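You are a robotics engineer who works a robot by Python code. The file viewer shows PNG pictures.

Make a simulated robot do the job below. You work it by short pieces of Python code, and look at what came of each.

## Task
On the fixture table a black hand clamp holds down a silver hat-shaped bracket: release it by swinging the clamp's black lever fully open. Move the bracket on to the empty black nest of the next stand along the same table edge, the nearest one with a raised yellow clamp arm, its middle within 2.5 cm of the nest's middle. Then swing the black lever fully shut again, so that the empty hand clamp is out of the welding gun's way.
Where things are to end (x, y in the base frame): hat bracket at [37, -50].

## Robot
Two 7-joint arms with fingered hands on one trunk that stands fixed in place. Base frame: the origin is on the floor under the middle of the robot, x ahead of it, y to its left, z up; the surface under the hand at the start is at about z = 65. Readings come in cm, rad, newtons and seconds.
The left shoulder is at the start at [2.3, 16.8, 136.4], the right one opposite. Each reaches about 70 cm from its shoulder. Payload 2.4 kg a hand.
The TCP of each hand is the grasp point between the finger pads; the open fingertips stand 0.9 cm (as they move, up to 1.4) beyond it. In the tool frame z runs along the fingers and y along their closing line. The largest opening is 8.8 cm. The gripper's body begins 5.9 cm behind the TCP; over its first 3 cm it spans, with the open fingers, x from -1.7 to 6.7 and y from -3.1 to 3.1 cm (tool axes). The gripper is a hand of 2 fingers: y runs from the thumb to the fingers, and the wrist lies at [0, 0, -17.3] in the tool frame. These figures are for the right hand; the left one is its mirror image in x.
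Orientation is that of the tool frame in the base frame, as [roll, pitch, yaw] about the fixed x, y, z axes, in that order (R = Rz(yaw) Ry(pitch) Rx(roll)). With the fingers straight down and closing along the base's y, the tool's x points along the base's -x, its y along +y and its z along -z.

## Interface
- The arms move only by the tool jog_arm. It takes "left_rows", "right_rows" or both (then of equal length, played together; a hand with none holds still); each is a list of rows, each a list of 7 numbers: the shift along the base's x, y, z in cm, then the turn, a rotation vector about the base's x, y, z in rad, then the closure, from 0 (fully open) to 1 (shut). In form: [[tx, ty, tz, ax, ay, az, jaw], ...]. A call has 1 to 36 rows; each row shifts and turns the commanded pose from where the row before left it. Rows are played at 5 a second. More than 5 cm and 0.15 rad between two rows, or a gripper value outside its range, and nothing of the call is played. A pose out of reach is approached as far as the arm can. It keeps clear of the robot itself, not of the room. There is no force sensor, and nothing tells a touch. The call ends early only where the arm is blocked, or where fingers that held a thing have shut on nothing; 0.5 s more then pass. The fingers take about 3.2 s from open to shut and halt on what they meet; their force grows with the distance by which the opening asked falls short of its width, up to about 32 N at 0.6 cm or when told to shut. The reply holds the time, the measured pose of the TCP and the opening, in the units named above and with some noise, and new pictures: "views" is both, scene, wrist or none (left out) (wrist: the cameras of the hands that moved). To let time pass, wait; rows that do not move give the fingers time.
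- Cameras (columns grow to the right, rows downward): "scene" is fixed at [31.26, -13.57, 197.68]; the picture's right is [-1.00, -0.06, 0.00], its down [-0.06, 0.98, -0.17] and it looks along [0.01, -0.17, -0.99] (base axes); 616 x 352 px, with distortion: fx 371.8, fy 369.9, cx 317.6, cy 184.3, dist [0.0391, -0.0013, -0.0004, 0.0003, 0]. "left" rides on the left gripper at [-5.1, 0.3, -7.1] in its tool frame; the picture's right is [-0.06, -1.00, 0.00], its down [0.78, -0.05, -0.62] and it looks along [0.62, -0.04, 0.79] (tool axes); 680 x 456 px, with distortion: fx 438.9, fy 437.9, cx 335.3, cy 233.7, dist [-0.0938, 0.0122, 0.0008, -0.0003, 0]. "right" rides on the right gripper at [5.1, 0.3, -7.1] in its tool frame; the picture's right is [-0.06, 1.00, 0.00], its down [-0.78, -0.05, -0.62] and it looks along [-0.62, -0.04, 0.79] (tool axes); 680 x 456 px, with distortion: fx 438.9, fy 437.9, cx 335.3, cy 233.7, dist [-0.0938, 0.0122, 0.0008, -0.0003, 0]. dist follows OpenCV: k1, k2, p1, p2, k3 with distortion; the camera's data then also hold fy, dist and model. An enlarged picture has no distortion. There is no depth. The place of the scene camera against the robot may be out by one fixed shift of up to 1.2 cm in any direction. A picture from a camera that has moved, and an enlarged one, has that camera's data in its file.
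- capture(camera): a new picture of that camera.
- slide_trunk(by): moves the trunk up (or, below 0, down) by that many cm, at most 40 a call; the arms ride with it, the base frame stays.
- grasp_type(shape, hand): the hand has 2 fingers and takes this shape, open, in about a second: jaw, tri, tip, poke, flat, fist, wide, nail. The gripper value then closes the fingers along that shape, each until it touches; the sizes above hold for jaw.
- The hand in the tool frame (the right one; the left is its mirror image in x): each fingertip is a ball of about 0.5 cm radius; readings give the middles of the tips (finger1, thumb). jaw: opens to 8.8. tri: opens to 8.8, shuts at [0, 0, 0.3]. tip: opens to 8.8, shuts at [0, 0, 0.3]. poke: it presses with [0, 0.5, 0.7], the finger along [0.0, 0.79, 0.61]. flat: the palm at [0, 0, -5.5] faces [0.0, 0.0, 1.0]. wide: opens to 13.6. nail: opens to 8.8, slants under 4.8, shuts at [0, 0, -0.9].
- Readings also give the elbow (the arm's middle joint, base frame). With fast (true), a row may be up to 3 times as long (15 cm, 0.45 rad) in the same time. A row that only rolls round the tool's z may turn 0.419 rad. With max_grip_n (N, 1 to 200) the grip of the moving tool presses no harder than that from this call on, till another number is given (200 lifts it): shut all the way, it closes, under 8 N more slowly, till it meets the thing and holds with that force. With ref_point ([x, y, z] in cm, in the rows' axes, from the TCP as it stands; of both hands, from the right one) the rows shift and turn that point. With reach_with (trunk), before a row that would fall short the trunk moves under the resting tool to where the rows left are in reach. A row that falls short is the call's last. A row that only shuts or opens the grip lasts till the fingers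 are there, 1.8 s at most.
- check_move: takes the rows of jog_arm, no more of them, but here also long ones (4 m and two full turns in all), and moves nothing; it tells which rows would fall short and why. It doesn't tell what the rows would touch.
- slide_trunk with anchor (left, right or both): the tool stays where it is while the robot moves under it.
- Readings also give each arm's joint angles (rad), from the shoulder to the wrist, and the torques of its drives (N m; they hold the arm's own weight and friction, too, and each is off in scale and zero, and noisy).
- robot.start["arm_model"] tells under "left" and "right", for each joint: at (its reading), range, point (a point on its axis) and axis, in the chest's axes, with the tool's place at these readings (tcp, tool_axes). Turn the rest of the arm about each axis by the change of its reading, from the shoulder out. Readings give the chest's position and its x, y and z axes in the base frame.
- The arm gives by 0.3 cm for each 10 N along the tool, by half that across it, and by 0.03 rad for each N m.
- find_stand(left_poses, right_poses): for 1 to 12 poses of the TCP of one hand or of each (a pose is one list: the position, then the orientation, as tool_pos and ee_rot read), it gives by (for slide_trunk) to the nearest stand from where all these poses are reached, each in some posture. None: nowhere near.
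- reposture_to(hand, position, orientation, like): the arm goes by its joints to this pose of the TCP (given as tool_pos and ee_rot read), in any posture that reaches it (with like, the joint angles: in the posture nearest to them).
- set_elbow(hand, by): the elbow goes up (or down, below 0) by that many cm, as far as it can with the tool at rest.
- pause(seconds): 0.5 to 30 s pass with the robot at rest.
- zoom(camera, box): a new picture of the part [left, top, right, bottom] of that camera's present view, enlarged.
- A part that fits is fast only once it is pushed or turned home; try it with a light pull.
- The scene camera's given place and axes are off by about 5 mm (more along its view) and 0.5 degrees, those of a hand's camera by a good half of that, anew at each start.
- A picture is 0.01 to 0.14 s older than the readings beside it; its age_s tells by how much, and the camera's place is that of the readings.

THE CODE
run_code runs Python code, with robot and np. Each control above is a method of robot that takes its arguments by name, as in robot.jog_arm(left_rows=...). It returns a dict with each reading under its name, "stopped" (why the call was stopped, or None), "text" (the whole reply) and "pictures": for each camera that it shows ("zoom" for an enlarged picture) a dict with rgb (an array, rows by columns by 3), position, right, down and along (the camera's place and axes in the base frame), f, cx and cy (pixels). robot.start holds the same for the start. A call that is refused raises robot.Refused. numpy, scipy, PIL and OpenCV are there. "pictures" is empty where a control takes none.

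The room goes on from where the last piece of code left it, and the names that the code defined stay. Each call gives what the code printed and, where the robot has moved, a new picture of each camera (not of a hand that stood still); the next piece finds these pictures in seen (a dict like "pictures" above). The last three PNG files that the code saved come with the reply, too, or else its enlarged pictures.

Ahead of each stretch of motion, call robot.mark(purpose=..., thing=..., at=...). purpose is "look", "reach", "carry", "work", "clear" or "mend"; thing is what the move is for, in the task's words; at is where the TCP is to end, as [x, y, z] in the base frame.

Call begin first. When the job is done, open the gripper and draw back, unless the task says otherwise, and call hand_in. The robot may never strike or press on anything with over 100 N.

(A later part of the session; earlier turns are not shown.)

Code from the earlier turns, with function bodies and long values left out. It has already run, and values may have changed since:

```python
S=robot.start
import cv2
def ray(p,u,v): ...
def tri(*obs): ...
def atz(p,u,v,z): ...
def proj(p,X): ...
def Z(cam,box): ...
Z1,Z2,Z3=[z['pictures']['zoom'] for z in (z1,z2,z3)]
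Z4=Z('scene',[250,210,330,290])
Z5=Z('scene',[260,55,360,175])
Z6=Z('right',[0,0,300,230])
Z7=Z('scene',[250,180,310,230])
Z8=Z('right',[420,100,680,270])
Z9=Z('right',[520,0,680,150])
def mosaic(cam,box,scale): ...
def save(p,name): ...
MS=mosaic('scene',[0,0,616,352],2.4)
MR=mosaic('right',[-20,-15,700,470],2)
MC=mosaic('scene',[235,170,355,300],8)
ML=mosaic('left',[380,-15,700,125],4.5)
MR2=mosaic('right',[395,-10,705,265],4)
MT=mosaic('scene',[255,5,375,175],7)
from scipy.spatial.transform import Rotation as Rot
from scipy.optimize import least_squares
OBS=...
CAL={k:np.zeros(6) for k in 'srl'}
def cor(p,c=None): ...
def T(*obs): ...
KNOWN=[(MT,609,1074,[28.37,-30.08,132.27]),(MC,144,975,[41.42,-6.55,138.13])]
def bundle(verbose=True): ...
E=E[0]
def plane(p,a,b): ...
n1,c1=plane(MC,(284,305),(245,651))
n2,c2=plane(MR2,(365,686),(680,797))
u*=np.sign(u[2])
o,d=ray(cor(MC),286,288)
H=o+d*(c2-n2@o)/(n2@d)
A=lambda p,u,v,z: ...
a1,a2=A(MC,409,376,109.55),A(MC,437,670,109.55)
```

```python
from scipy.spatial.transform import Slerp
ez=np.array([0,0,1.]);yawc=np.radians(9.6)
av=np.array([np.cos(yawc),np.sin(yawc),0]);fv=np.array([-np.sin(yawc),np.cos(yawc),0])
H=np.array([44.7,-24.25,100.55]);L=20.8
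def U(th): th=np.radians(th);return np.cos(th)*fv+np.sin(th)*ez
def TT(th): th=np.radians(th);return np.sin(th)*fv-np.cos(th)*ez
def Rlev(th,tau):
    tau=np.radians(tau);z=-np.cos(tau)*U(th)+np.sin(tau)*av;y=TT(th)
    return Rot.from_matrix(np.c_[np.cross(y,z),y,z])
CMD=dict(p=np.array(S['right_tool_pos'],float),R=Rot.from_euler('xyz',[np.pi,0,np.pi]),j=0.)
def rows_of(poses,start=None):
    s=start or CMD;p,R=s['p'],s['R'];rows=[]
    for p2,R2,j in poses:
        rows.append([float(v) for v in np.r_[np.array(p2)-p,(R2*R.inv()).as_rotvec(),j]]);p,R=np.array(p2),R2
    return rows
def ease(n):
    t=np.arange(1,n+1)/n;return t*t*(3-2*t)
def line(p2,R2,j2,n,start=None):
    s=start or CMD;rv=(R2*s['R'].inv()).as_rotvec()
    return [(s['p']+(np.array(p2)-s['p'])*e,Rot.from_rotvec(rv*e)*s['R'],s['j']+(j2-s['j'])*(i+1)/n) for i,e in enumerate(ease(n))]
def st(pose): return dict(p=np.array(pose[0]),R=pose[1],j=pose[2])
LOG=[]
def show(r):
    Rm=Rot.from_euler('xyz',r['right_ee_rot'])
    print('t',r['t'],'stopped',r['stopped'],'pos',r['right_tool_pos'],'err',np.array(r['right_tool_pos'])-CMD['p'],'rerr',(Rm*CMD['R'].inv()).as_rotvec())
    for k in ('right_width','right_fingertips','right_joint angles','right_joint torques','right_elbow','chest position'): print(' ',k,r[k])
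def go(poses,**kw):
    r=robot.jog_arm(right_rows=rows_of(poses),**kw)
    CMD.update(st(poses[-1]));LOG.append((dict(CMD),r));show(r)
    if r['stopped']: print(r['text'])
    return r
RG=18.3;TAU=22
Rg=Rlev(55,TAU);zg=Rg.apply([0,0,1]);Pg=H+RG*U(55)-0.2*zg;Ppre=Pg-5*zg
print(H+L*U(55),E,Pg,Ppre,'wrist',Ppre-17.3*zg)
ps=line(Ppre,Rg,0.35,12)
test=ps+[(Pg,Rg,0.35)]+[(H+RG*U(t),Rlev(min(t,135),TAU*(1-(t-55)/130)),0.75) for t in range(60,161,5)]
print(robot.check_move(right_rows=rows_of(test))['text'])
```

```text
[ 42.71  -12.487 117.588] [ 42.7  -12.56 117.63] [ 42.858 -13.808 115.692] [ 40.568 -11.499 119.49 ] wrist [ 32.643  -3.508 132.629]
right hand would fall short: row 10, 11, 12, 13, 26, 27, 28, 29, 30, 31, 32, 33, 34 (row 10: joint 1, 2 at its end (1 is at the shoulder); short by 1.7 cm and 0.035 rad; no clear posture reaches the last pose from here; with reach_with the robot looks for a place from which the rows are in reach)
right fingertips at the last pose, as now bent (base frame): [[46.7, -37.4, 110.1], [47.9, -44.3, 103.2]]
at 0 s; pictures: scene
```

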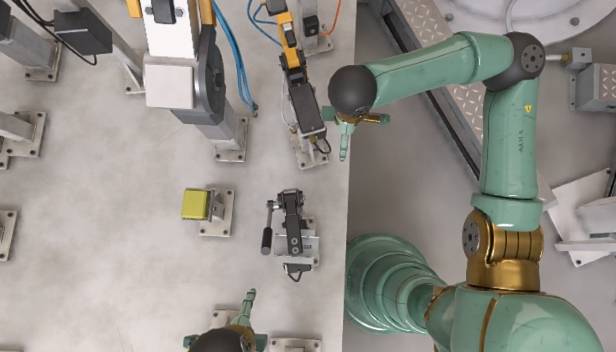

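```python
AM=S['arm_model'];CP=np.array(S['chest position']);CA=np.array(S['chest axes']).T
def fk(q,side='right',dz=0,full=False,cp=None,ca=None):
    m=AM[side];R=np.eye(3);t=np.zeros(3);pts=[];axs=[]
    cp=CP if cp is None else cp;ca=CA if ca is None else ca
    for i in range(7):
        ax=np.array(m['axis'][i]);pt=np.array(m['point'][i])
        pts.append(R@pt+t);axs.append(R@ax)
        Ri=cv2.Rodrigues(ax/np.linalg.norm(ax)*(q[i]-m['at'][i]))[0]
        t=R@(pt-Ri@pt)+t;R=R@Ri
    p=cp+ca@(R@np.array(m['tcp'])+t)+dz*ez;Rt=ca@R@np.array(m['tool_axes']).T
    if full: return p,Rt,np.array(pts)@ca.T+cp+dz*ez,np.array(axs)@ca.T
    return p,Rt
print(fk(S['right_joint angles'],full=True))
def ik(p,R,q0,side='right',dz=0,mg=0.05):
    rg=np.array(AM[side]['range']);q0=np.clip(q0,rg[:,0]+mg+1e-3,rg[:,1]-mg-1e-3);Rm=R.as_matrix()
    def res(q):
        a,b=fk(q,side,dz);return np.r_[a-p,20*Rot.from_matrix(b@Rm.T).as_rotvec(),0.05*(q-q0)]
    s=least_squares(res,q0,bounds=(rg[:,0]+mg,rg[:,1]-mg));return s.x,np.linalg.norm(s.fun[:6])
for dz in (0,):
    q=np.array(S['right_joint angles'])
    for i,(p,R,j) in enumerate(test):
        q,e=ik(p,R,q,dz=dz);f=fk(q,dz=dz,full=True);print(i+1,q.round(2),round(e,2),f[2][3].round(0),f[2][5].round(0))
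```

```text
(array([ 27.971, -34.731, 132.739]), array([[-1.   ,  0.001,  0.001],
       [ 0.001,  1.   ,  0.   ],
       [-0.001,  0.   , -1.   ]]), array([[  2.367, -10.351, 136.38 ],
       [  2.364, -16.761, 136.38 ],
       [  2.201, -24.486, 138.846],
       [  4.489, -42.331, 145.34 ],
       [ 12.596, -41.523, 147.56 ],
       [ 27.957, -34.734, 150.042],
       [ 27.959, -34.73 , 144.541]]), array([[-0.   , -1.   , -0.   ],
       [-0.998,  0.   , -0.061],
       [-0.019, -0.953,  0.304],
       [-0.279,  0.297,  0.913],
       [ 0.905,  0.4  ,  0.147],
       [ 0.404, -0.915,  0.   ],
       [ 0.001,  0.   , -1.   ]]))
1 [ 0.02  1.9   0.24  1.93  1.96 -1.68 -1.16] 0.0 [  5. -42. 146.] [ 28. -34. 150.]
2 [-0.03  1.94  0.27  1.98  1.94 -1.61 -1.12] 0.0 [  5. -42. 147.] [ 29. -33. 149.]
3 [-0.13  2.    0.31  2.04  1.91 -1.5  -1.05] 0.0 [  7. -41. 148.] [ 29. -30. 148.]
4 [-0.24  2.1   0.37  2.11  1.86 -1.38 -0.95] 0.0 [  8. -40. 150.] [ 30. -26. 146.]
5 [-0.37  2.23  0.43  2.16  1.79 -1.26 -0.82] 0.0 [ 11. -38. 152.] [ 30. -23. 144.]
6 [-0.5   2.37  0.5   2.18  1.7  -1.17 -0.66] 0.0 [ 14. -35. 153.] [ 31. -19. 142.]
7 [-0.62  2.52  0.57  2.18  1.6  -1.14 -0.5 ] 0.0 [ 18. -31. 153.] [ 31. -15. 140.]
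8 [-0.87  2.52  0.81  2.14  1.43 -1.34 -0.38] 0.0 [ 21. -31. 150.] [ 32. -11. 138.]
9 [-1.1   2.52  1.03  2.11  1.28 -1.51 -0.36] 0.55 [ 24. -31. 145.] [ 32.  -9. 136.]
10 [-1.1   2.52  1.    2.13  1.21 -1.47 -0.35] 2.72 [ 24. -31. 145.] [ 31.  -9. 135.]
11 [-1.1   2.52  0.99  2.14  1.17 -1.43 -0.35] 4.16 [ 24. -31. 145.] [ 31.  -9. 135.]
12 [-1.1   2.52  0.98  2.15  1.15 -1.42 -0.35] 4.68 [ 24. -31. 145.] [ 31.  -9. 135.]
13 [-1.1   2.52  0.83  2.07  1.07 -1.26 -0.36] 5.15 [ 24. -31. 145.] [ 33. -11. 132.]
14 [-1.1   2.52  0.83  2.02  1.13 -1.22 -0.39] 3.3 [ 24. -31. 145.] [ 34. -12. 132.]
15 [-1.1   2.52  0.83  1.95  1.2  -1.19 -0.43] 1.48 [ 24. -31. 145.] [ 36. -12. 133.]
16 [-1.1   2.5   0.84  1.89  1.28 -1.15 -0.51] 0.0 [ 24. -31. 145.] [ 37. -14. 133.]
17 [-1.09  2.41  0.85  1.86  1.35 -1.1  -0.62] 0.0 [ 22. -33. 145.] [ 38. -16. 134.]
18 [-1.09  2.33  0.87  1.82  1.44 -1.06 -0.75] 0.0 [ 21. -35. 144.] [ 38. -19. 135.]
19 [-1.1   2.26  0.89  1.77  1.54 -1.03 -0.89] 0.0 [ 20. -36. 143.] [ 39. -22. 135.]
20 [-1.1   2.21  0.9   1.7   1.66 -1.   -1.04] 0.0 [ 19. -37. 143.] [ 40. -25. 135.]
21 [-1.1   2.18  0.88  1.61  1.81 -0.98 -1.2 ] 0.0 [ 19. -38. 142.] [ 41. -28. 135.]
22 [-1.1   2.17  0.84  1.51  1.99 -0.97 -1.37] 0.0 [ 18. -38. 142.] [ 41. -31. 135.]
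23 [-1.1   2.19  0.77  1.39  2.2  -0.97 -1.57] 0.0 [ 19. -38. 142.] [ 42. -34. 134.]
24 [-1.1   2.23  0.65  1.26  2.46 -0.99 -1.78] 0.0 [ 19. -37. 142.] [ 43. -37. 134.]
25 [-1.1   2.32  0.45  1.11  2.81 -1.04 -2.03] 0.2 [ 21. -36. 143.] [ 43. -39. 133.]
26 [-1.1   2.27  0.46  1.12  2.81 -1.05 -2.05] 1.97 [ 20. -37. 142.] [ 42. -41. 132.]
27 [-1.1   2.22  0.48  1.12  2.81 -1.07 -2.06] 3.8 [ 19. -38. 142.] [ 41. -42. 132.]
28 [-1.1   2.17  0.48  1.13  2.81 -1.08 -2.08] 5.69 [ 18. -38. 141.] [ 40. -44. 131.]
29 [-1.1   2.13  0.49  1.15  2.81 -1.08 -2.09] 7.61 [ 17. -39. 141.] [ 39. -45. 131.]
30 [-1.1   2.13  0.46  1.14  2.81 -1.07 -2.11] 8.54 [ 17. -39. 141.] [ 39. -45. 130.]
31 [-1.1   2.12  0.43  1.15  2.81 -1.04 -2.13] 9.48 [ 17. -39. 141.] [ 39. -45. 130.]
32 [-1.1   2.12  0.41  1.16  2.81 -1.02 -2.14] 10.44 [ 17. -39. 141.] [ 38. -45. 129.]
33 [-1.1   2.12  0.38  1.17  2.81 -0.98 -2.16] 11.4 [ 17. -39. 141.] [ 38. -46. 128.]
34 [-1.1   2.12  0.35  1.18  2.81 -0.95 -2.18] 12.37 [ 17. -39. 141.] [ 37. -46. 128.]
at 0 s; pictures: none, as the robot has not moved
```

```python
TAU=30
Rg=Rlev(55,TAU);zg=Rg.apply([0,0,1]);Pg=H+RG*U(55)-0.2*zg;Ppre=Pg-6*zg
q0=np.array(S['right_joint angles'])
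rng=np.random.default_rng(0);rg=np.array(AM['right']['range']);sols=[]
for k in range(60):
    q,e=ik(Ppre,Rg,rng.uniform(rg[:,0],rg[:,1]))
    if e<0.05: sols.append(q)
sols.sort(key=lambda q:np.linalg.norm(q-q0))
for q in sols[:25]: print(q.round(2),fk(q,full=True)[2][3].round(0),round(np.linalg.norm(q-q0),2))
```

```text
[ 1.46  0.58 -1.6   2.13  0.75 -1.96 -0.48] [ 26. -29. 133.] 3.0
[ 1.46  0.58 -1.6   2.13  0.75 -1.96 -0.48] [ 26. -29. 133.] 3.0
[ 0.39 -0.2  -0.38  2.13 -0.75 -1.96 -2.  ] [ 15. -10. 113.] 3.6
[ 0.39 -0.2  -0.38  2.13 -0.75 -1.96 -2.  ] [ 15. -10. 113.] 3.6
[ 1.97  0.43 -2.16  2.13  1.06 -1.56 -0.17] [ 27. -26. 145.] 3.64
[ 2.28  0.14 -2.52  2.13  1.23 -1.16  0.02] [ 24. -19. 152.] 4.2
[ 0.34 -0.35 -0.29  2.13  2.27  1.83  1.02] [ 13.  -7. 113.] 4.77
[ 0.34 -0.35 -0.29  2.13  2.27  1.83  1.02] [ 13.  -7. 113.] 4.77
[ 0.34 -0.35 -0.29  2.13  2.27  1.83  1.02] [ 13.  -7. 113.] 4.77
[ 0.39 -0.2  -0.38  2.13  2.39  1.96  1.14] [ 15. -10. 113.] 4.88
[ 0.39 -0.2  -0.38  2.13  2.39  1.96  1.14] [ 15. -10. 113.] 4.88
[ 0.39 -0.2  -0.38  2.13  2.39  1.96  1.14] [ 15. -10. 113.] 4.88
[ 0.39 -0.2  -0.38  2.13  2.39  1.96  1.14] [ 15. -10. 113.] 4.88
[ 0.39 -0.2  -0.38  2.13  2.39  1.96  1.14] [ 15. -10. 113.] 4.88
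[ 0.39 -0.2  -0.38  2.13  2.39  1.96  1.14] [ 15. -10. 113.] 4.88
[ 0.39 -0.2  -0.38  2.13  2.39  1.96  1.14] [ 15. -10. 113.] 4.88
[ 1.46  0.58 -1.6   2.13 -2.39  1.96  2.66] [ 26. -29. 133.] 7.35
[ 1.46  0.58 -1.6   2.13 -2.39  1.96  2.66] [ 26. -29. 133.] 7.35
[ 1.46  0.58 -1.6   2.13 -2.39  1.96  2.66] [ 26. -29. 133.] 7.35
[ 1.46  0.58 -1.6   2.13 -2.39  1.96  2.66] [ 26. -29. 133.] 7.35
[ 1.46  0.58 -1.6   2.13 -2.39  1.96  2.66] [ 26. -29. 133.] 7.35
[ 1.46  0.58 -1.6   2.13 -2.39  1.96  2.66] [ 26. -29. 133.] 7.35
[ 1.52  0.57 -1.67  2.13 -2.35  1.92  2.7 ] [ 26. -29. 135.] 7.36
[ 1.73  0.54 -1.9   2.13 -2.22  1.77  2.84] [ 27. -28. 139.] 7.4
[ 1.93  0.46 -2.11  2.13 -2.11  1.6   2.95] [ 27. -27. 144.] 7.45
at 0 s; pictures: none, as the robot has not moved
```

```python
for TAU,lead in ((45,0),(50,0),(45,10),(40,20)):
    Rg=Rlev(55+lead,TAU);zg=Rg.apply([0,0,1]);Pg=H+RG*U(55);Ppre=Pg-6*zg
    ps=line(Ppre,Rg,0.35,12)
    test=ps+[(Pg,Rg,0.35)]+[(H+RG*U(t),Rlev(min(t+lead*(125-t)/70,125),TAU),0.75) for t in range(60,161,5)]
    print(TAU,lead,robot.check_move(right_rows=rows_of(test))['text'].split('\n')[0])
TAU=45
Rg=Rlev(55,TAU);zg=Rg.apply([0,0,1]);Pg=H+RG*U(55);Ppre=Pg-6*zg
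for q1 in np.arange(0.3,2.3,0.2):
    q,e=ik(Ppre,Rg,np.array([q1,0.6,-q1,2.2,q1-0.7,-1.8,q1-2]))
    print(q.round(2),round(e,2),fk(q,full=True)[2][3].round(0))
```

```text
45 0 right hand would fall short: row 11, 12, 13, 14, 30, 31, 32, 33, 34 (row 11: joint 1, 2 at its end (1 is at the shoulder); short by 1.1 cm and 0.035 rad; another posture of the arm reaches the last pose; with reach_with the robot looks for a place from which the rows are in reach)
50 0 right hand would fall short: row 11, 12, 13, 14, 30, 31, 32, 33, 34 (row 11: joint 1, 2 at its end (1 is at the shoulder); short by 0.9 cm and 0.035 rad; another posture of the arm reaches the last pose; with reach_with the robot looks for a place from which the rows are in reach)
45 10 right hand would fall short: row 13, 30, 31, 32, 33, 34 (row 13: joint 1, 2 at its end (1 is at the shoulder); short by 2.1 cm and 0.0 rad; another posture of the arm reaches the last pose; with reach_with the robot looks for a place from which the rows are in reach)
40 20 right hand would fall short: row 27, 28, 29, 30, 31, 32, 33, 34 (row 27: joint 1, 5 at its end (1 is at the shoulder); short by 1.1 cm and 0.052 rad; another posture of the arm reaches the last pose; with reach_with the robot looks for a place from which the rows are in reach)
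[ 0.35  0.23 -0.58  2.33 -0.4  -1.86 -1.62] 0.0 [ 13. -21. 112.]
[ 0.45  0.37 -0.7   2.33 -0.27 -1.93 -1.43] 0.0 [ 15. -25. 114.]
[ 0.55  0.46 -0.81  2.33 -0.17 -1.96 -1.29] 0.0 [ 17. -27. 116.]
[ 0.99  0.68 -1.27  2.33  0.18 -1.96 -0.8 ] 0.0 [ 22. -32. 124.]
[ 0.99  0.68 -1.27  2.33  0.18 -1.96 -0.8 ] 0.0 [ 22. -32. 124.]
[ 1.2   0.71 -1.5   2.33  0.3  -1.91 -0.61] 0.0 [ 23. -32. 128.]
[ 1.42  0.7  -1.73  2.33  0.42 -1.85 -0.43] 0.0 [ 24. -32. 132.]
[ 1.64  0.66 -1.95  2.33  0.52 -1.77 -0.27] 0.0 [ 25. -31. 137.]
[ 1.82  0.58 -2.15  2.33  0.61 -1.67 -0.11] 0.0 [ 26. -30. 141.]
[ 1.97  0.48 -2.31  2.33  0.68 -1.57  0.03] 0.0 [ 26. -27. 144.]
at 0 s; pictures: scene
```

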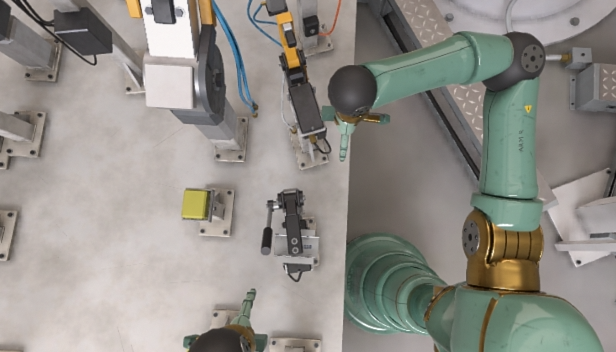

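```python
TAU=42;lead=8
Rg=Rlev(55+lead,TAU);zg=Rg.apply([0,0,1]);Pg=H+RG*U(55);Ppre=Pg-7*zg
for q1 in (1.0,1.3,1.6):
    qp,e=ik(Ppre,Rg,np.array([q1,0.75,-q1-0.25,2.25,q1*0.6-0.3,-1.7,q1-1.9]))
    print('goal',qp.round(2),round(e,2))
    for s in np.linspace(0,1,11):
        p,R,pts,_=fk(q0+(qp-q0)*s,full=True)
        print(' ',round(s,1),'tcp',p.round(0),'z',R[:,2].round(2),'f',(p+R@[0,5,.3]).round(0),'th',(p+R@[0,-5,.3]).round(0),'box',(p+R@[-6,0,-11]).round(0),'wrist',pts[5].round(0),'elbow',pts[3].round(0))
```

```text
goal [ 1.    0.71 -1.16  2.36  0.36 -1.95 -0.73] 0.0
  0.0 tcp [ 28. -35. 133.] z [ 0.  0. -1.] f [ 28. -30. 132.] th [ 28. -40. 132.] box [ 34. -35. 144.] wrist [ 28. -35. 150.] elbow [  4. -42. 145.]
  0.1 tcp [ 28. -37. 129.] z [-0.01 -0.05 -1.  ] f [ 28. -32. 129.] th [ 27. -42. 129.] box [ 34. -36. 140.] wrist [ 28. -36. 146.] elbow [  4. -43. 142.]
  0.2 tcp [ 28. -37. 126.] z [-0.01 -0.09 -1.  ] f [ 28. -32. 125.] th [ 27. -42. 126.] box [ 34. -37. 137.] wrist [ 28. -36. 143.] elbow [  5. -44. 139.]
  0.3 tcp [ 28. -37. 122.] z [-0.   -0.14 -0.99] f [ 29. -32. 121.] th [ 28. -42. 123.] box [ 34. -36. 133.] wrist [ 28. -34. 139.] elbow [  5. -44. 136.]
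  0.4 tcp [ 29. -35. 120.] z [ 0.03 -0.18 -0.98] f [ 30. -30. 118.] th [ 29. -40. 120.] box [ 35. -33. 131.] wrist [ 29. -32. 137.] elbow [  7. -43. 133.]
  0.5 tcp [ 31. -33. 118.] z [ 0.09 -0.23 -0.97] f [ 31. -28. 116.] th [ 31. -38. 118.] box [ 36. -30. 129.] wrist [ 29. -29. 134.] elbow [  9. -42. 130.]
  0.6 tcp [ 33. -30. 116.] z [ 0.18 -0.27 -0.95] f [ 33. -25. 115.] th [ 33. -35. 118.] box [ 37. -26. 128.] wrist [ 30. -25. 133.] elbow [ 11. -41. 128.]
  0.7 tcp [ 35. -26. 116.] z [ 0.29 -0.29 -0.91] f [ 34. -21. 114.] th [ 35. -31. 117.] box [ 37. -22. 128.] wrist [ 30. -21. 132.] elbow [ 14. -39. 126.]
  0.8 tcp [ 36. -22. 117.] z [ 0.43 -0.3  -0.85] f [ 36. -17. 115.] th [ 37. -26. 118.] box [ 37. -17. 128.] wrist [ 29. -17. 131.] elbow [ 16. -37. 125.]
  0.9 tcp [ 37. -17. 118.] z [ 0.57 -0.28 -0.77] f [ 37. -13. 116.] th [ 38. -22. 120.] box [ 36. -12. 129.] wrist [ 28. -12. 131.] elbow [ 19. -35. 125.]
  1.0 tcp [ 38. -12. 120.] z [ 0.72 -0.22 -0.66] f [ 37.  -8. 118.] th [ 39. -17. 122.] box [ 34.  -7. 131.] wrist [ 26.  -9. 132.] elbow [ 21. -32. 125.]
goal [ 1.31  0.76 -1.5   2.36  0.52 -1.84 -0.49] 0.0
  0.0 tcp [ 28. -35. 133.] z [ 0.  0. -1.] f [ 28. -30. 132.] th [ 28. -40. 132.] box [ 34. -35. 144.] wrist [ 28. -35. 150.] elbow [  4. -42. 145.]
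  0.1 tcp [ 28. -36. 129.] z [-0.01 -0.03 -1.  ] f [ 28. -31. 129.] th [ 27. -41. 129.] box [ 34. -37. 140.] wrist [ 28. -36. 146.] elbow [  4. -43. 142.]
  0.2 tcp [ 28. -37. 126.] z [-0.01 -0.06 -1.  ] f [ 28. -32. 125.] th [ 27. -42. 126.] box [ 34. -37. 137.] wrist [ 28. -36. 143.] elbow [  4. -44. 139.]
  0.3 tcp [ 28. -36. 122.] z [-0.  -0.1 -1. ] f [ 29. -31. 122.] th [ 28. -41. 123.] box [ 34. -36. 133.] wrist [ 28. -34. 140.] elbow [  5. -44. 136.]
  0.4 tcp [ 30. -34. 120.] z [ 0.03 -0.14 -0.99] f [ 30. -29. 119.] th [ 29. -39. 120.] box [ 35. -33. 131.] wrist [ 29. -32. 137.] elbow [  7. -43. 134.]
  0.5 tcp [ 31. -32. 118.] z [ 0.08 -0.18 -0.98] f [ 32. -27. 117.] th [ 31. -37. 118.] box [ 36. -30. 129.] wrist [ 30. -28. 135.] elbow [  9. -43. 131.]
  0.6 tcp [ 33. -28. 117.] z [ 0.17 -0.23 -0.96] f [ 33. -23. 115.] th [ 33. -33. 118.] box [ 37. -26. 128.] wrist [ 30. -24. 133.] elbow [ 12. -41. 130.]
  0.7 tcp [ 35. -25. 117.] z [ 0.29 -0.26 -0.92] f [ 35. -20. 115.] th [ 35. -29. 118.] box [ 37. -21. 128.] wrist [ 30. -20. 133.] elbow [ 15. -40. 129.]
  0.8 tcp [ 36. -21. 117.] z [ 0.42 -0.28 -0.86] f [ 36. -16. 115.] th [ 37. -25. 119.] box [ 37. -16. 129.] wrist [ 29. -16. 132.] elbow [ 18. -38. 129.]
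  0.9 tcp [ 37. -16. 119.] z [ 0.57 -0.26 -0.78] f [ 37. -12. 116.] th [ 38. -21. 120.] box [ 36. -12. 130.] wrist [ 28. -12. 132.] elbow [ 20. -36. 130.]
  1.0 tcp [ 38. -12. 120.] z [ 0.72 -0.22 -0.66] f [ 37.  -8. 118.] th [ 39. -17. 122.] box [ 34.  -7. 131.] wrist [ 26.  -9. 132.] elbow [ 23. -33. 131.]
goal [ 1.62  0.74 -1.83  2.36  0.64 -1.7  -0.28] 0.0
  0.0 tcp [ 28. -35. 133.] z [ 0.  0. -1.] f [ 28. -30. 132.] th [ 28. -40. 132.] box [ 34. -35. 144.] wrist [ 28. -35. 150.] elbow [  4. -42. 145.]
  0.1 tcp [ 28. -36. 129.] z [-0.   -0.01 -1.  ] f [ 28. -31. 129.] th [ 27. -41. 129.] box [ 34. -37. 140.] wrist [ 28. -36. 146.] elbow [  4. -43. 142.]
  0.2 tcp [ 28. -36. 125.] z [ 0.   -0.02 -1.  ] f [ 29. -31. 125.] th [ 27. -41. 125.] box [ 34. -37. 136.] wrist [ 28. -36. 143.] elbow [  4. -44. 139.]
  0.3 tcp [ 29. -35. 122.] z [ 0.01 -0.04 -1.  ] f [ 30. -30. 122.] th [ 28. -40. 122.] box [ 34. -36. 133.] wrist [ 28. -34. 139.] elbow [  6. -44. 136.]
  0.4 tcp [ 30. -33. 120.] z [ 0.04 -0.07 -1.  ] f [ 31. -28. 119.] th [ 29. -37. 120.] box [ 36. -33. 131.] wrist [ 29. -31. 137.] elbow [  8. -43. 134.]
  0.5 tcp [ 32. -29. 118.] z [ 0.1  -0.11 -0.99] f [ 32. -24. 117.] th [ 31. -34. 118.] box [ 37. -29. 129.] wrist [ 30. -27. 135.] elbow [ 10. -42. 132.]
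  0.6 tcp [ 34. -26. 117.] z [ 0.18 -0.16 -0.97] f [ 34. -21. 116.] th [ 33. -31. 117.] box [ 37. -24. 129.] wrist [ 30. -23. 134.] elbow [ 13. -41. 131.]
  0.7 tcp [ 35. -22. 117.] z [ 0.3  -0.2  -0.93] f [ 35. -17. 116.] th [ 35. -27. 118.] box [ 38. -19. 129.] wrist [ 30. -19. 133.] elbow [ 16. -39. 131.]
  0.8 tcp [ 36. -18. 118.] z [ 0.43 -0.23 -0.87] f [ 36. -14. 116.] th [ 37. -23. 119.] box [ 37. -15. 130.] wrist [ 29. -14. 133.] elbow [ 19. -38. 132.]
  0.9 tcp [ 37. -15. 119.] z [ 0.58 -0.24 -0.78] f [ 37. -11. 117.] th [ 38. -20. 120.] box [ 36. -11. 130.] wrist [ 27. -11. 132.] elbow [ 22. -35. 134.]
  1.0 tcp [ 38. -12. 120.] z [ 0.72 -0.22 -0.66] f [ 37.  -8. 118.] th [ 39. -17. 122.] box [ 34.  -7. 131.] wrist [ 26.  -9. 132.] elbow [ 24. -33. 137.]
at 0 s; pictures: none, as the robot has not moved
```

```python
Ppre=Pg-6.5*zg
qp,e=ik(Ppre,Rg,np.array([1.45,0.75,-1.65,2.35,0.58,-1.78,-0.4]));print(qp,e)
robot.mark(purpose='reach',thing="clamp's black lever",at=[float(v) for v in Pg])
r=robot.reposture_to(hand='right',position=[float(v) for v in Ppre],orientation=[float(v) for v in Rg.as_euler('xyz')],like=[float(v) for v in qp])
CMD.update(p=Ppre.copy(),R=Rg,j=0.);LOG.append((dict(CMD),r));show(r)
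```

```text
[ 1.447  0.767 -1.652  2.341  0.565 -1.764 -0.398] 5.883798029459318e-06
t 3.6 stopped None pos [38.33, -12.5, 119.91] err [ 0.035 -0.036  0.066] rerr [ 0.004  0.006 -0.002]
  right_width 8.79
  right_fingertips [[0.03, 4.93, 0.43], [-0.03, -5.0, 0.35]]
  right_joint angles [1.419, 0.766, -1.62, 2.353, 0.56, -1.787, -0.407]
  right_joint torques [4.63, 1.0, 2.14, 1.0, -0.25, -0.12, -0.08]
  right_elbow [23.58, -33.58, 132.68]
  chest position [0.76, -0.11, 136.36]
at 4 s; pictures: scene, right
```

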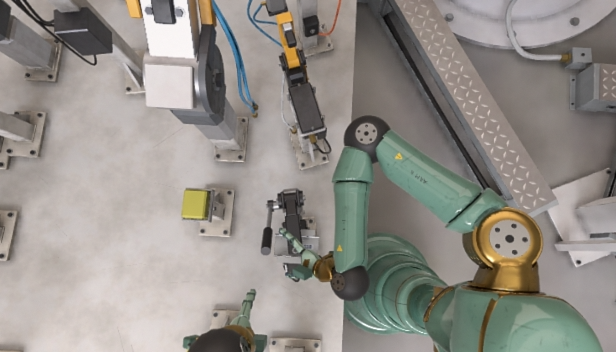

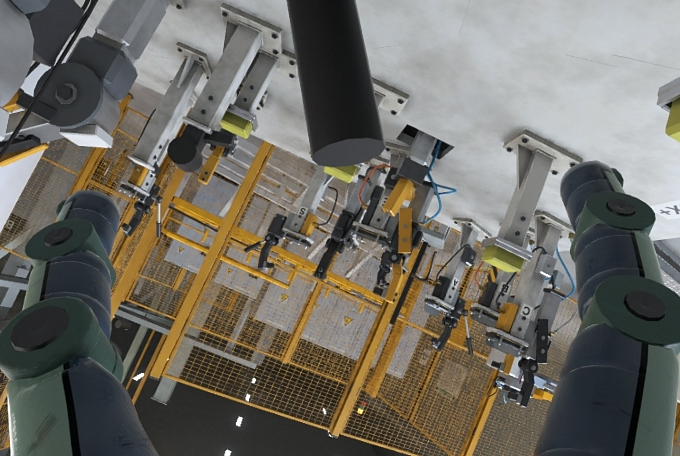

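```python
R1=robot.capture(camera='right')['pictures']['right'];R1['cam']='r'
print(proj(cor(R1),[H+r_*U(55) for r_ in (L,18.3,16.5)]))
print(T((MC,245,651),(R1,347,151),(ML,685,12)))
MF=mosaic('right',[225,140,565,420],4)
save(np.ascontiguousarray(MF['rgb'][::-1,::-1]),'mf.png')
MT2=mosaic('scene',[260,10,350,175],6);MT2['cam']='s';save(MT2,'mt2.png')
MC2=mosaic('scene',[235,170,375,310],6);MC2['cam']='s';save(MC2,'mc2.png')
```

```text
[[347.582 163.542]
 [332.139  89.411]
 [321.807  40.264]]
(array([ 42.72, -12.64, 117.3 ]), [0.14, 0.06, 0.12])
at 4 s; pictures: mf.png, mt2.png, mc2.png
```

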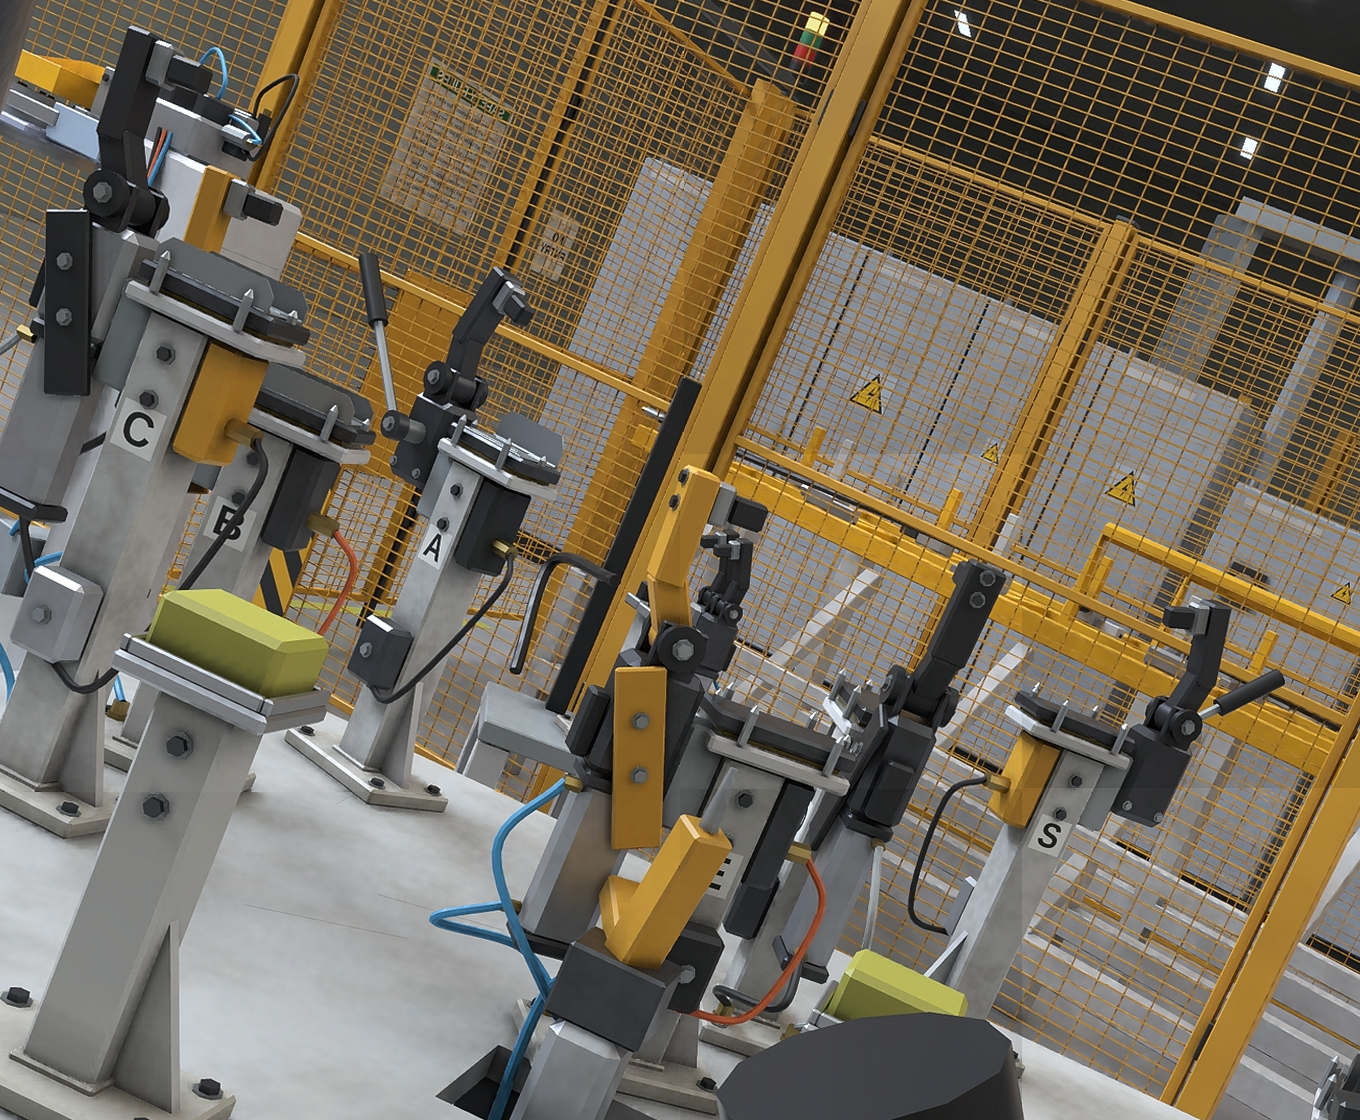

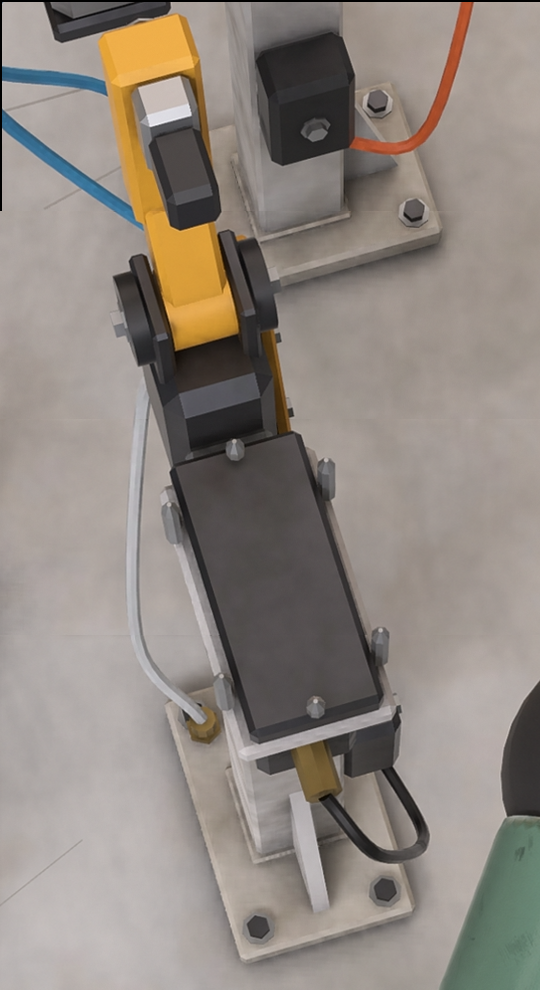

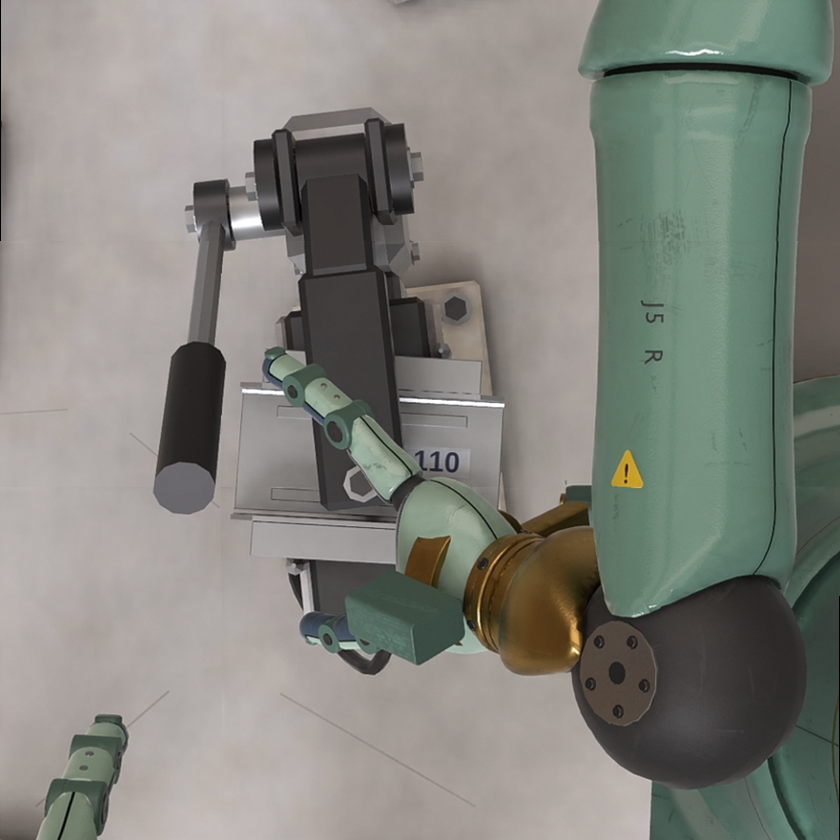

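```python
MF['cam']='r'
fl=lambda u,v:(MF['rgb'].shape[1]-1-u,MF['rgb'].shape[0]-1-v)
c1_,c2_,c3_=[A(MF,*fl(*p),67) for p in ((287,735),(370,792),(447,797))];print(c1_,c2_,c3_)
d=c2_-c1_;d/=np.linalg.norm(d);print(d,(c3_-c2_)@d)
n,_=plane(MF,fl(393,410),fl(367,256));uu=np.cross(n,np.cross(d,ez));uu*=np.sign(uu[2]);print('A lever',np.degrees(np.arctan2(uu[2],uu@d)))
def tips(r):
    Rm=Rot.from_euler('xyz',r['right_ee_rot']);return np.array(r['right_tool_pos'])+Rm.apply(r['right_fingertips'])
tp=tips(r);print(tp,proj(cor(MC2),tp),proj(cor(R1),tp),proj(R1,tp))
MW=mosaic('right',[-20,-15,700,470],2);MW['cam']='r'
im=MW['rgb'].copy()
Rm=Rot.from_euler('xyz',r['right_ee_rot'])
tp0=np.array(r['right_tool_pos'])+Rm.apply([[0,4.92,0.35],[0,-4.97,0.3]])
for pp,col in ((cor(MW),(255,0,0)),(MW,(0,255,0))):
    for X in tp0:
        c=proj(pp,X)[0];cv2.circle(im,tuple(int(v) for v in c),3,col,-1)
        dd=X-pp['position'];dd/=np.linalg.norm(dd);e1=np.cross(dd,ez);e1/=np.linalg.norm(e1);e2=np.cross(dd,e1)
        pts=proj(pp,[X+0.55*(np.cos(a)*e1+np.sin(a)*e2) for a in np.linspace(0,6.283,40)])
        cv2.polylines(im,[pts.astype(np.int32)],True,col,1)
save(im,'mw.png')
```

```text
[215.11  61.61  67.  ] [209.1   48.46  67.  ] [220.02  43.76  67.  ]
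[-0.416 -0.91   0.   ] -0.26449849057887725
A lever 131.89356764900967
[[ 37.878  -8.265 117.39 ]
 [ 39.347 -16.968 121.941]] [[313.783 620.283]
 [278.356 362.582]] [[571.736 183.843]
 [ 92.556 214.292]] [[567.583 201.793]
 [ 99.826 229.608]]
at 4 s; pictures: mw.png
```

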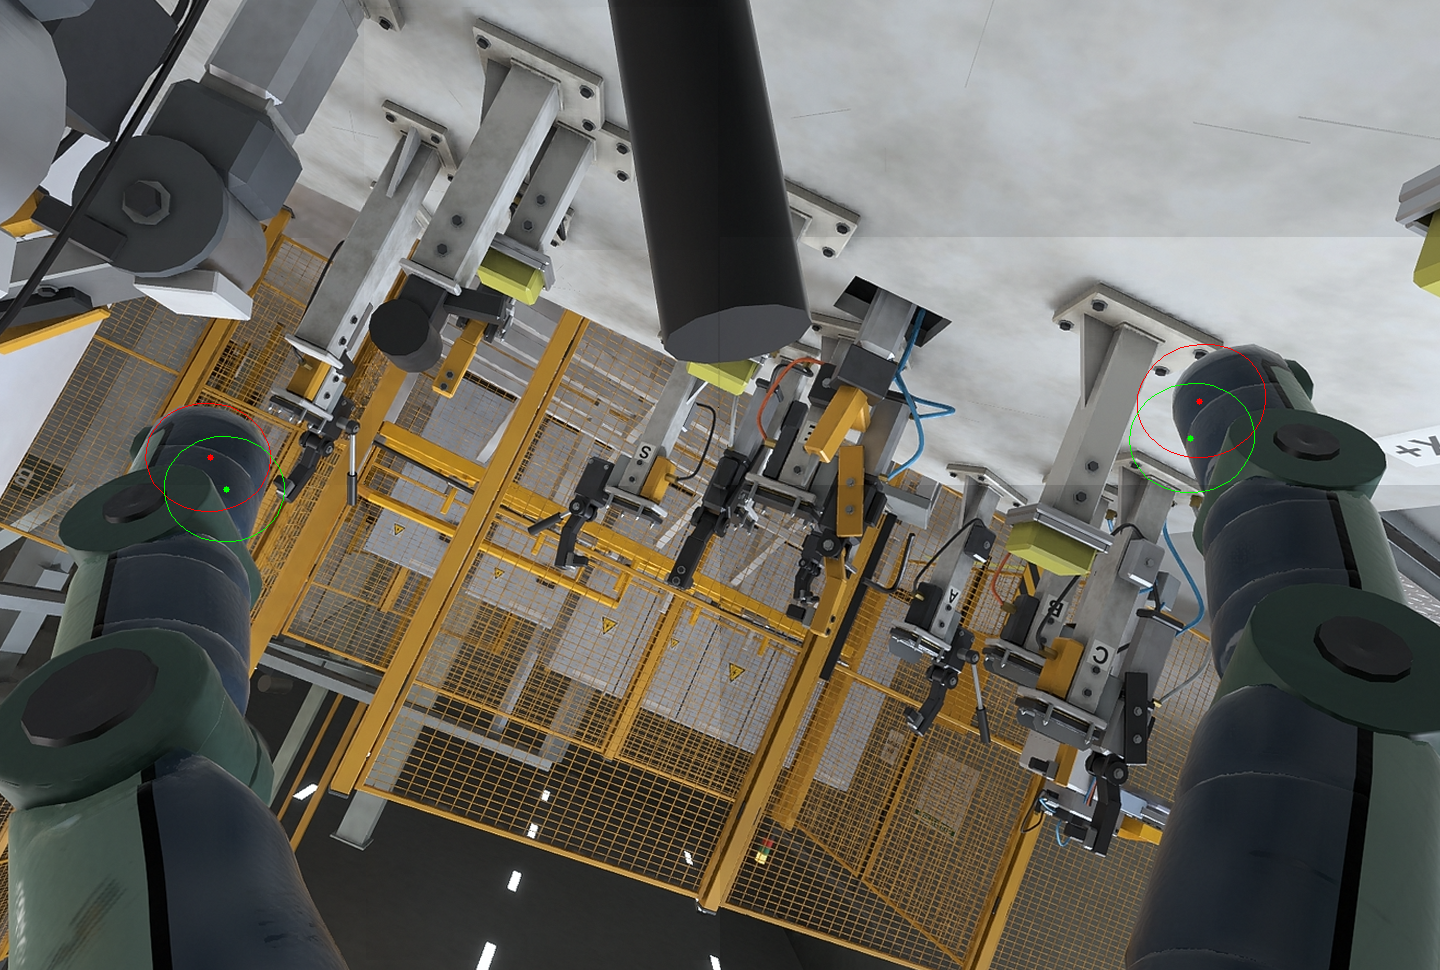

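```python
KNOWN=[(MT,609,1074,[28.37,-30.08,132.27]),(MC,144,975,[41.42,-6.55,138.13]),(MC2,314,627,tp0[0]),(MC2,277,364,tp0[1]),(MW,1232,402,tp0[0]),(MW,212,458,tp0[1])]
OBS['lend']=[(MC,245,651),(MW,735,333),(ML,685,12),(MR2,1207,987)]
def bundle(verbose=True):
    names=list(OBS)
    X0=np.array([tri(*OBS[n])[0] for n in names])
    def res(x):
        c=dict(zip('srl',x[:18].reshape(3,6)));X=x[18:].reshape(-1,3);r=[];cache={}
        def cc(p):
            if id(p) not in cache: cache[id(p)]=cor(p,c[p['cam']])
            return cache[id(p)]
        for n,P,P0 in zip(names,X,X0):
            for p,u,v in OBS[n]:
                sig=0.0008 if p['cam']=='s' else np.hypot(0.002,0.04/np.linalg.norm(P0-p['position']))
                r+=list((proj(cc(p),P)[0]-[u,v])/p['f']/sig)
        for p,u,v,P in KNOWN: r+=list((proj(cc(p),P)[0]-[u,v])/p['f']*np.linalg.norm(np.array(P)-p['position'])/0.09)
        zb=np.array([P[2] for n,P in zip(names,X) if n[0]=='b' and n[1].isdigit()])
        r+=list((zb-zb.mean())/0.15)
        r+=list(c['s']/np.r_[.8,.8,1,[.008]*3])
        for k in 'rl': r+=list(c[k]/np.r_[.25,.25,.3,[.005]*3])
        return np.array(r)
    s=least_squares(res,np.r_[np.zeros(18),X0.ravel()],loss='soft_l1')
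    for k,c in zip('srl',s.x[:18].reshape(3,6)): CAL[k]=c;print(k,c.round(4))
    print('cost',s.cost)
    if verbose:
        for n in names:
            if not n[1].isdigit(): print(n,*T(*OBS[n]))
bundle()
E=T(*OBS['lend'])[0]
pl=[plane(MC,(284,305),(245,651)),plane(MR2,(365,686),(680,797)),plane(MW,(679,0),(735,333))]
print([n@E-c for n,c in pl],[np.degrees(n@U(55)) for n,c in pl])
o,d=ray(cor(MC),286,288);s=np.linalg.lstsq(np.c_[d,U(55)],E-o,rcond=None)[0];print(s,o+s[0]*d,E-s[1]*U(55))
print('pivot',T((MC,564,222),(MR2,250,357)))
```

```text
s [-0.533  0.119  0.062  0.01  -0.    -0.001]
r [-0.053  0.295  0.439 -0.002 -0.003 -0.   ]
l [ 0.005 -0.144  0.215  0.001  0.002 -0.001]
cost 12.771484431010224
bolt1 [ 37.35 -15.27 109.8 ] [0.04, 0.02, 0.03]
bolt2 [ 36.97 -13.18 109.85] [0.03, 0.03, 0.03]
pinE+ [ 36.08  -8.25 103.37] [0.03, 0.02, 0.02]
pinS- [ 34.35 -18.89 103.82] [0.04, 0.04]
pinS+ [ 39.91  -9.7  103.68] [0.02, 0.02]
fl-- [ 32.7  -18.45 104.35] [0.02, 0.04, 0.04]
fl-+ [ 32.68 -10.07 104.35] [0.02, 0.02, 0.02]
fl++ [ 41.62 -10.08 104.52] [0.01, 0.01]
armc1 [ 39.72 -20.93 109.32] [0.02, 0.02, 0.02]
armc2 [ 36.99 -21.42 109.48] [0.1, 0.07, 0.04]
tpinE+ [ 34.92 -44.17 107.23] [0.07, 0.07]
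tpinE- [ 39.18 -55.8  107.09] [0.02, 0.02]
tpinS1 [ 35.14 -55.07 107.45] [0.01, 0.01]
tpinS2 [ 41.76 -52.7  107.34] [0.01, 0.01]
tpinS3 [ 39.   -45.05 107.34] [0.02, 0.02]
lend [ 42.75 -12.72 117.32] [0.07, 0.04, 0.03, 0.05]
[np.float64(-0.06396109967802488), np.float64(0.10722223083413951), np.float64(-0.028101603232570938)] [np.float64(-0.01501353691040502), np.float64(0.0565891327586101), np.float64(-1.7988385581427413)]
[98.495 20.459] [ 44.762 -24.292 100.568] [ 44.707 -24.291 100.561]
pivot (array([ 35.59, -26.28, 105.93]), [0.01, 0.01])
at 4 s; pictures: none, as the robot has not moved
```

```python
H=np.array([44.73,-24.3,100.55]);L=20.45;RG=18.0
Pg=H+RG*U(55)
robot.mark(purpose='reach',thing="clamp's black lever",at=[float(v) for v in Pg])
ps=line(Pg,Rg,0.5,8)+[(Pg,Rg,1.0)]
r=go(ps)
zz=Z('scene',[245,205,335,275])
```

```text
t 7.3 stopped None pos [43.15, -14.24, 115.22] err [ 0.142 -0.12  -0.075] rerr [ 0.004  0.005 -0.003]
  right_width 1.75
  right_fingertips [[-0.05, 1.34, 0.45], [0.05, -0.99, 0.16]]
  right_joint angles [1.344, 0.784, -1.672, 2.124, 0.44, -1.552, -0.48]
  right_joint torques [4.55, 0.86, 2.29, 2.86, 0.2, -0.19, -0.05]
  right_elbow [22.77, -33.82, 131.1]
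  chest position [1.05, -0.12, 136.46]
at 7 s; pictures: scene, right, 106_zoom.png
```

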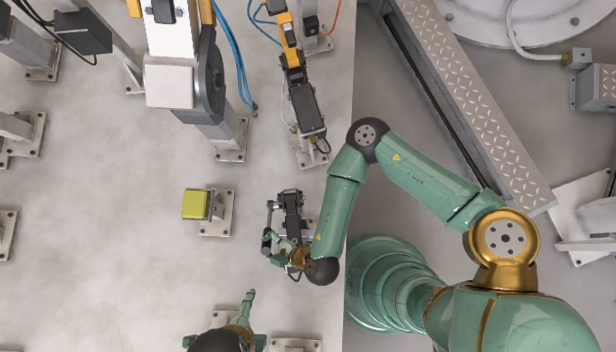

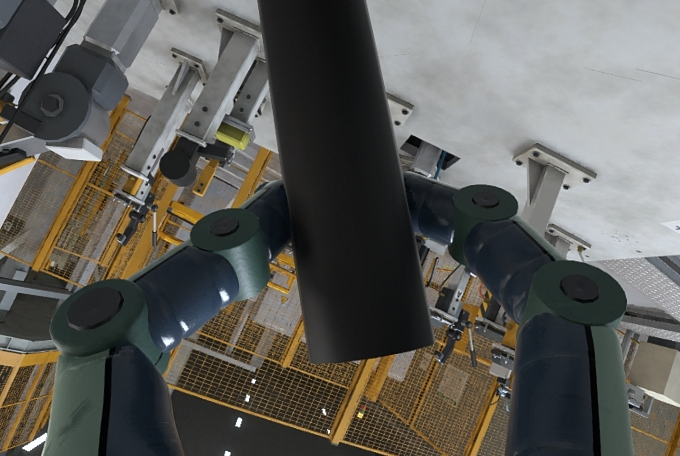

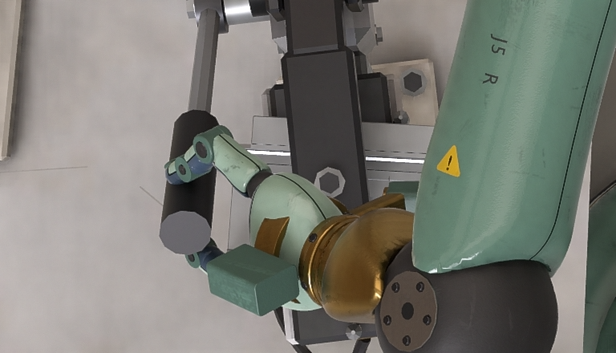

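```python
def levpose(th,j=1.0,tau=None):
    return (H+RG*U(th),Rlev(th+8-16*(th-55)/80,TAU if tau is None else tau),j)
ps=[levpose(55+50*e) for e in ease(16)]
print(robot.check_move(right_rows=rows_of(ps+[levpose(t) for t in range(110,146,5)]))['text'].split('\n')[0])
robot.mark(purpose='work',thing="clamp's black lever",at=[float(v) for v in levpose(132)[0]])
r=go(ps)
M3=mosaic('scene',[235,140,375,290],6);M3['cam']='s';save(M3,'m3.png')
L3=mosaic('left',[380,-15,700,165],3);L3['cam']='l';save(L3,'l3.png')
```

```text
every row is in reach
t 10.9 stopped None pos [45.35, -28.42, 117.95] err [-0.157  0.474  0.013] rerr [0.002 0.    0.004]
  right_width 2.89
  right_fingertips [[0.02, 3.39, 0.51], [0.03, 0.77, -0.68]]
  right_joint angles [1.319, 1.333, -1.473, 1.813, 1.398, -0.67, -1.131]
  right_joint torques [3.39, 5.95, 2.8, -4.35, -1.08, -0.35, -0.25]
  right_elbow [11.06, -42.38, 134.38]
  chest position [0.67, 0.04, 136.37]
at 11 s; pictures: scene, right, m3.png, l3.png
```

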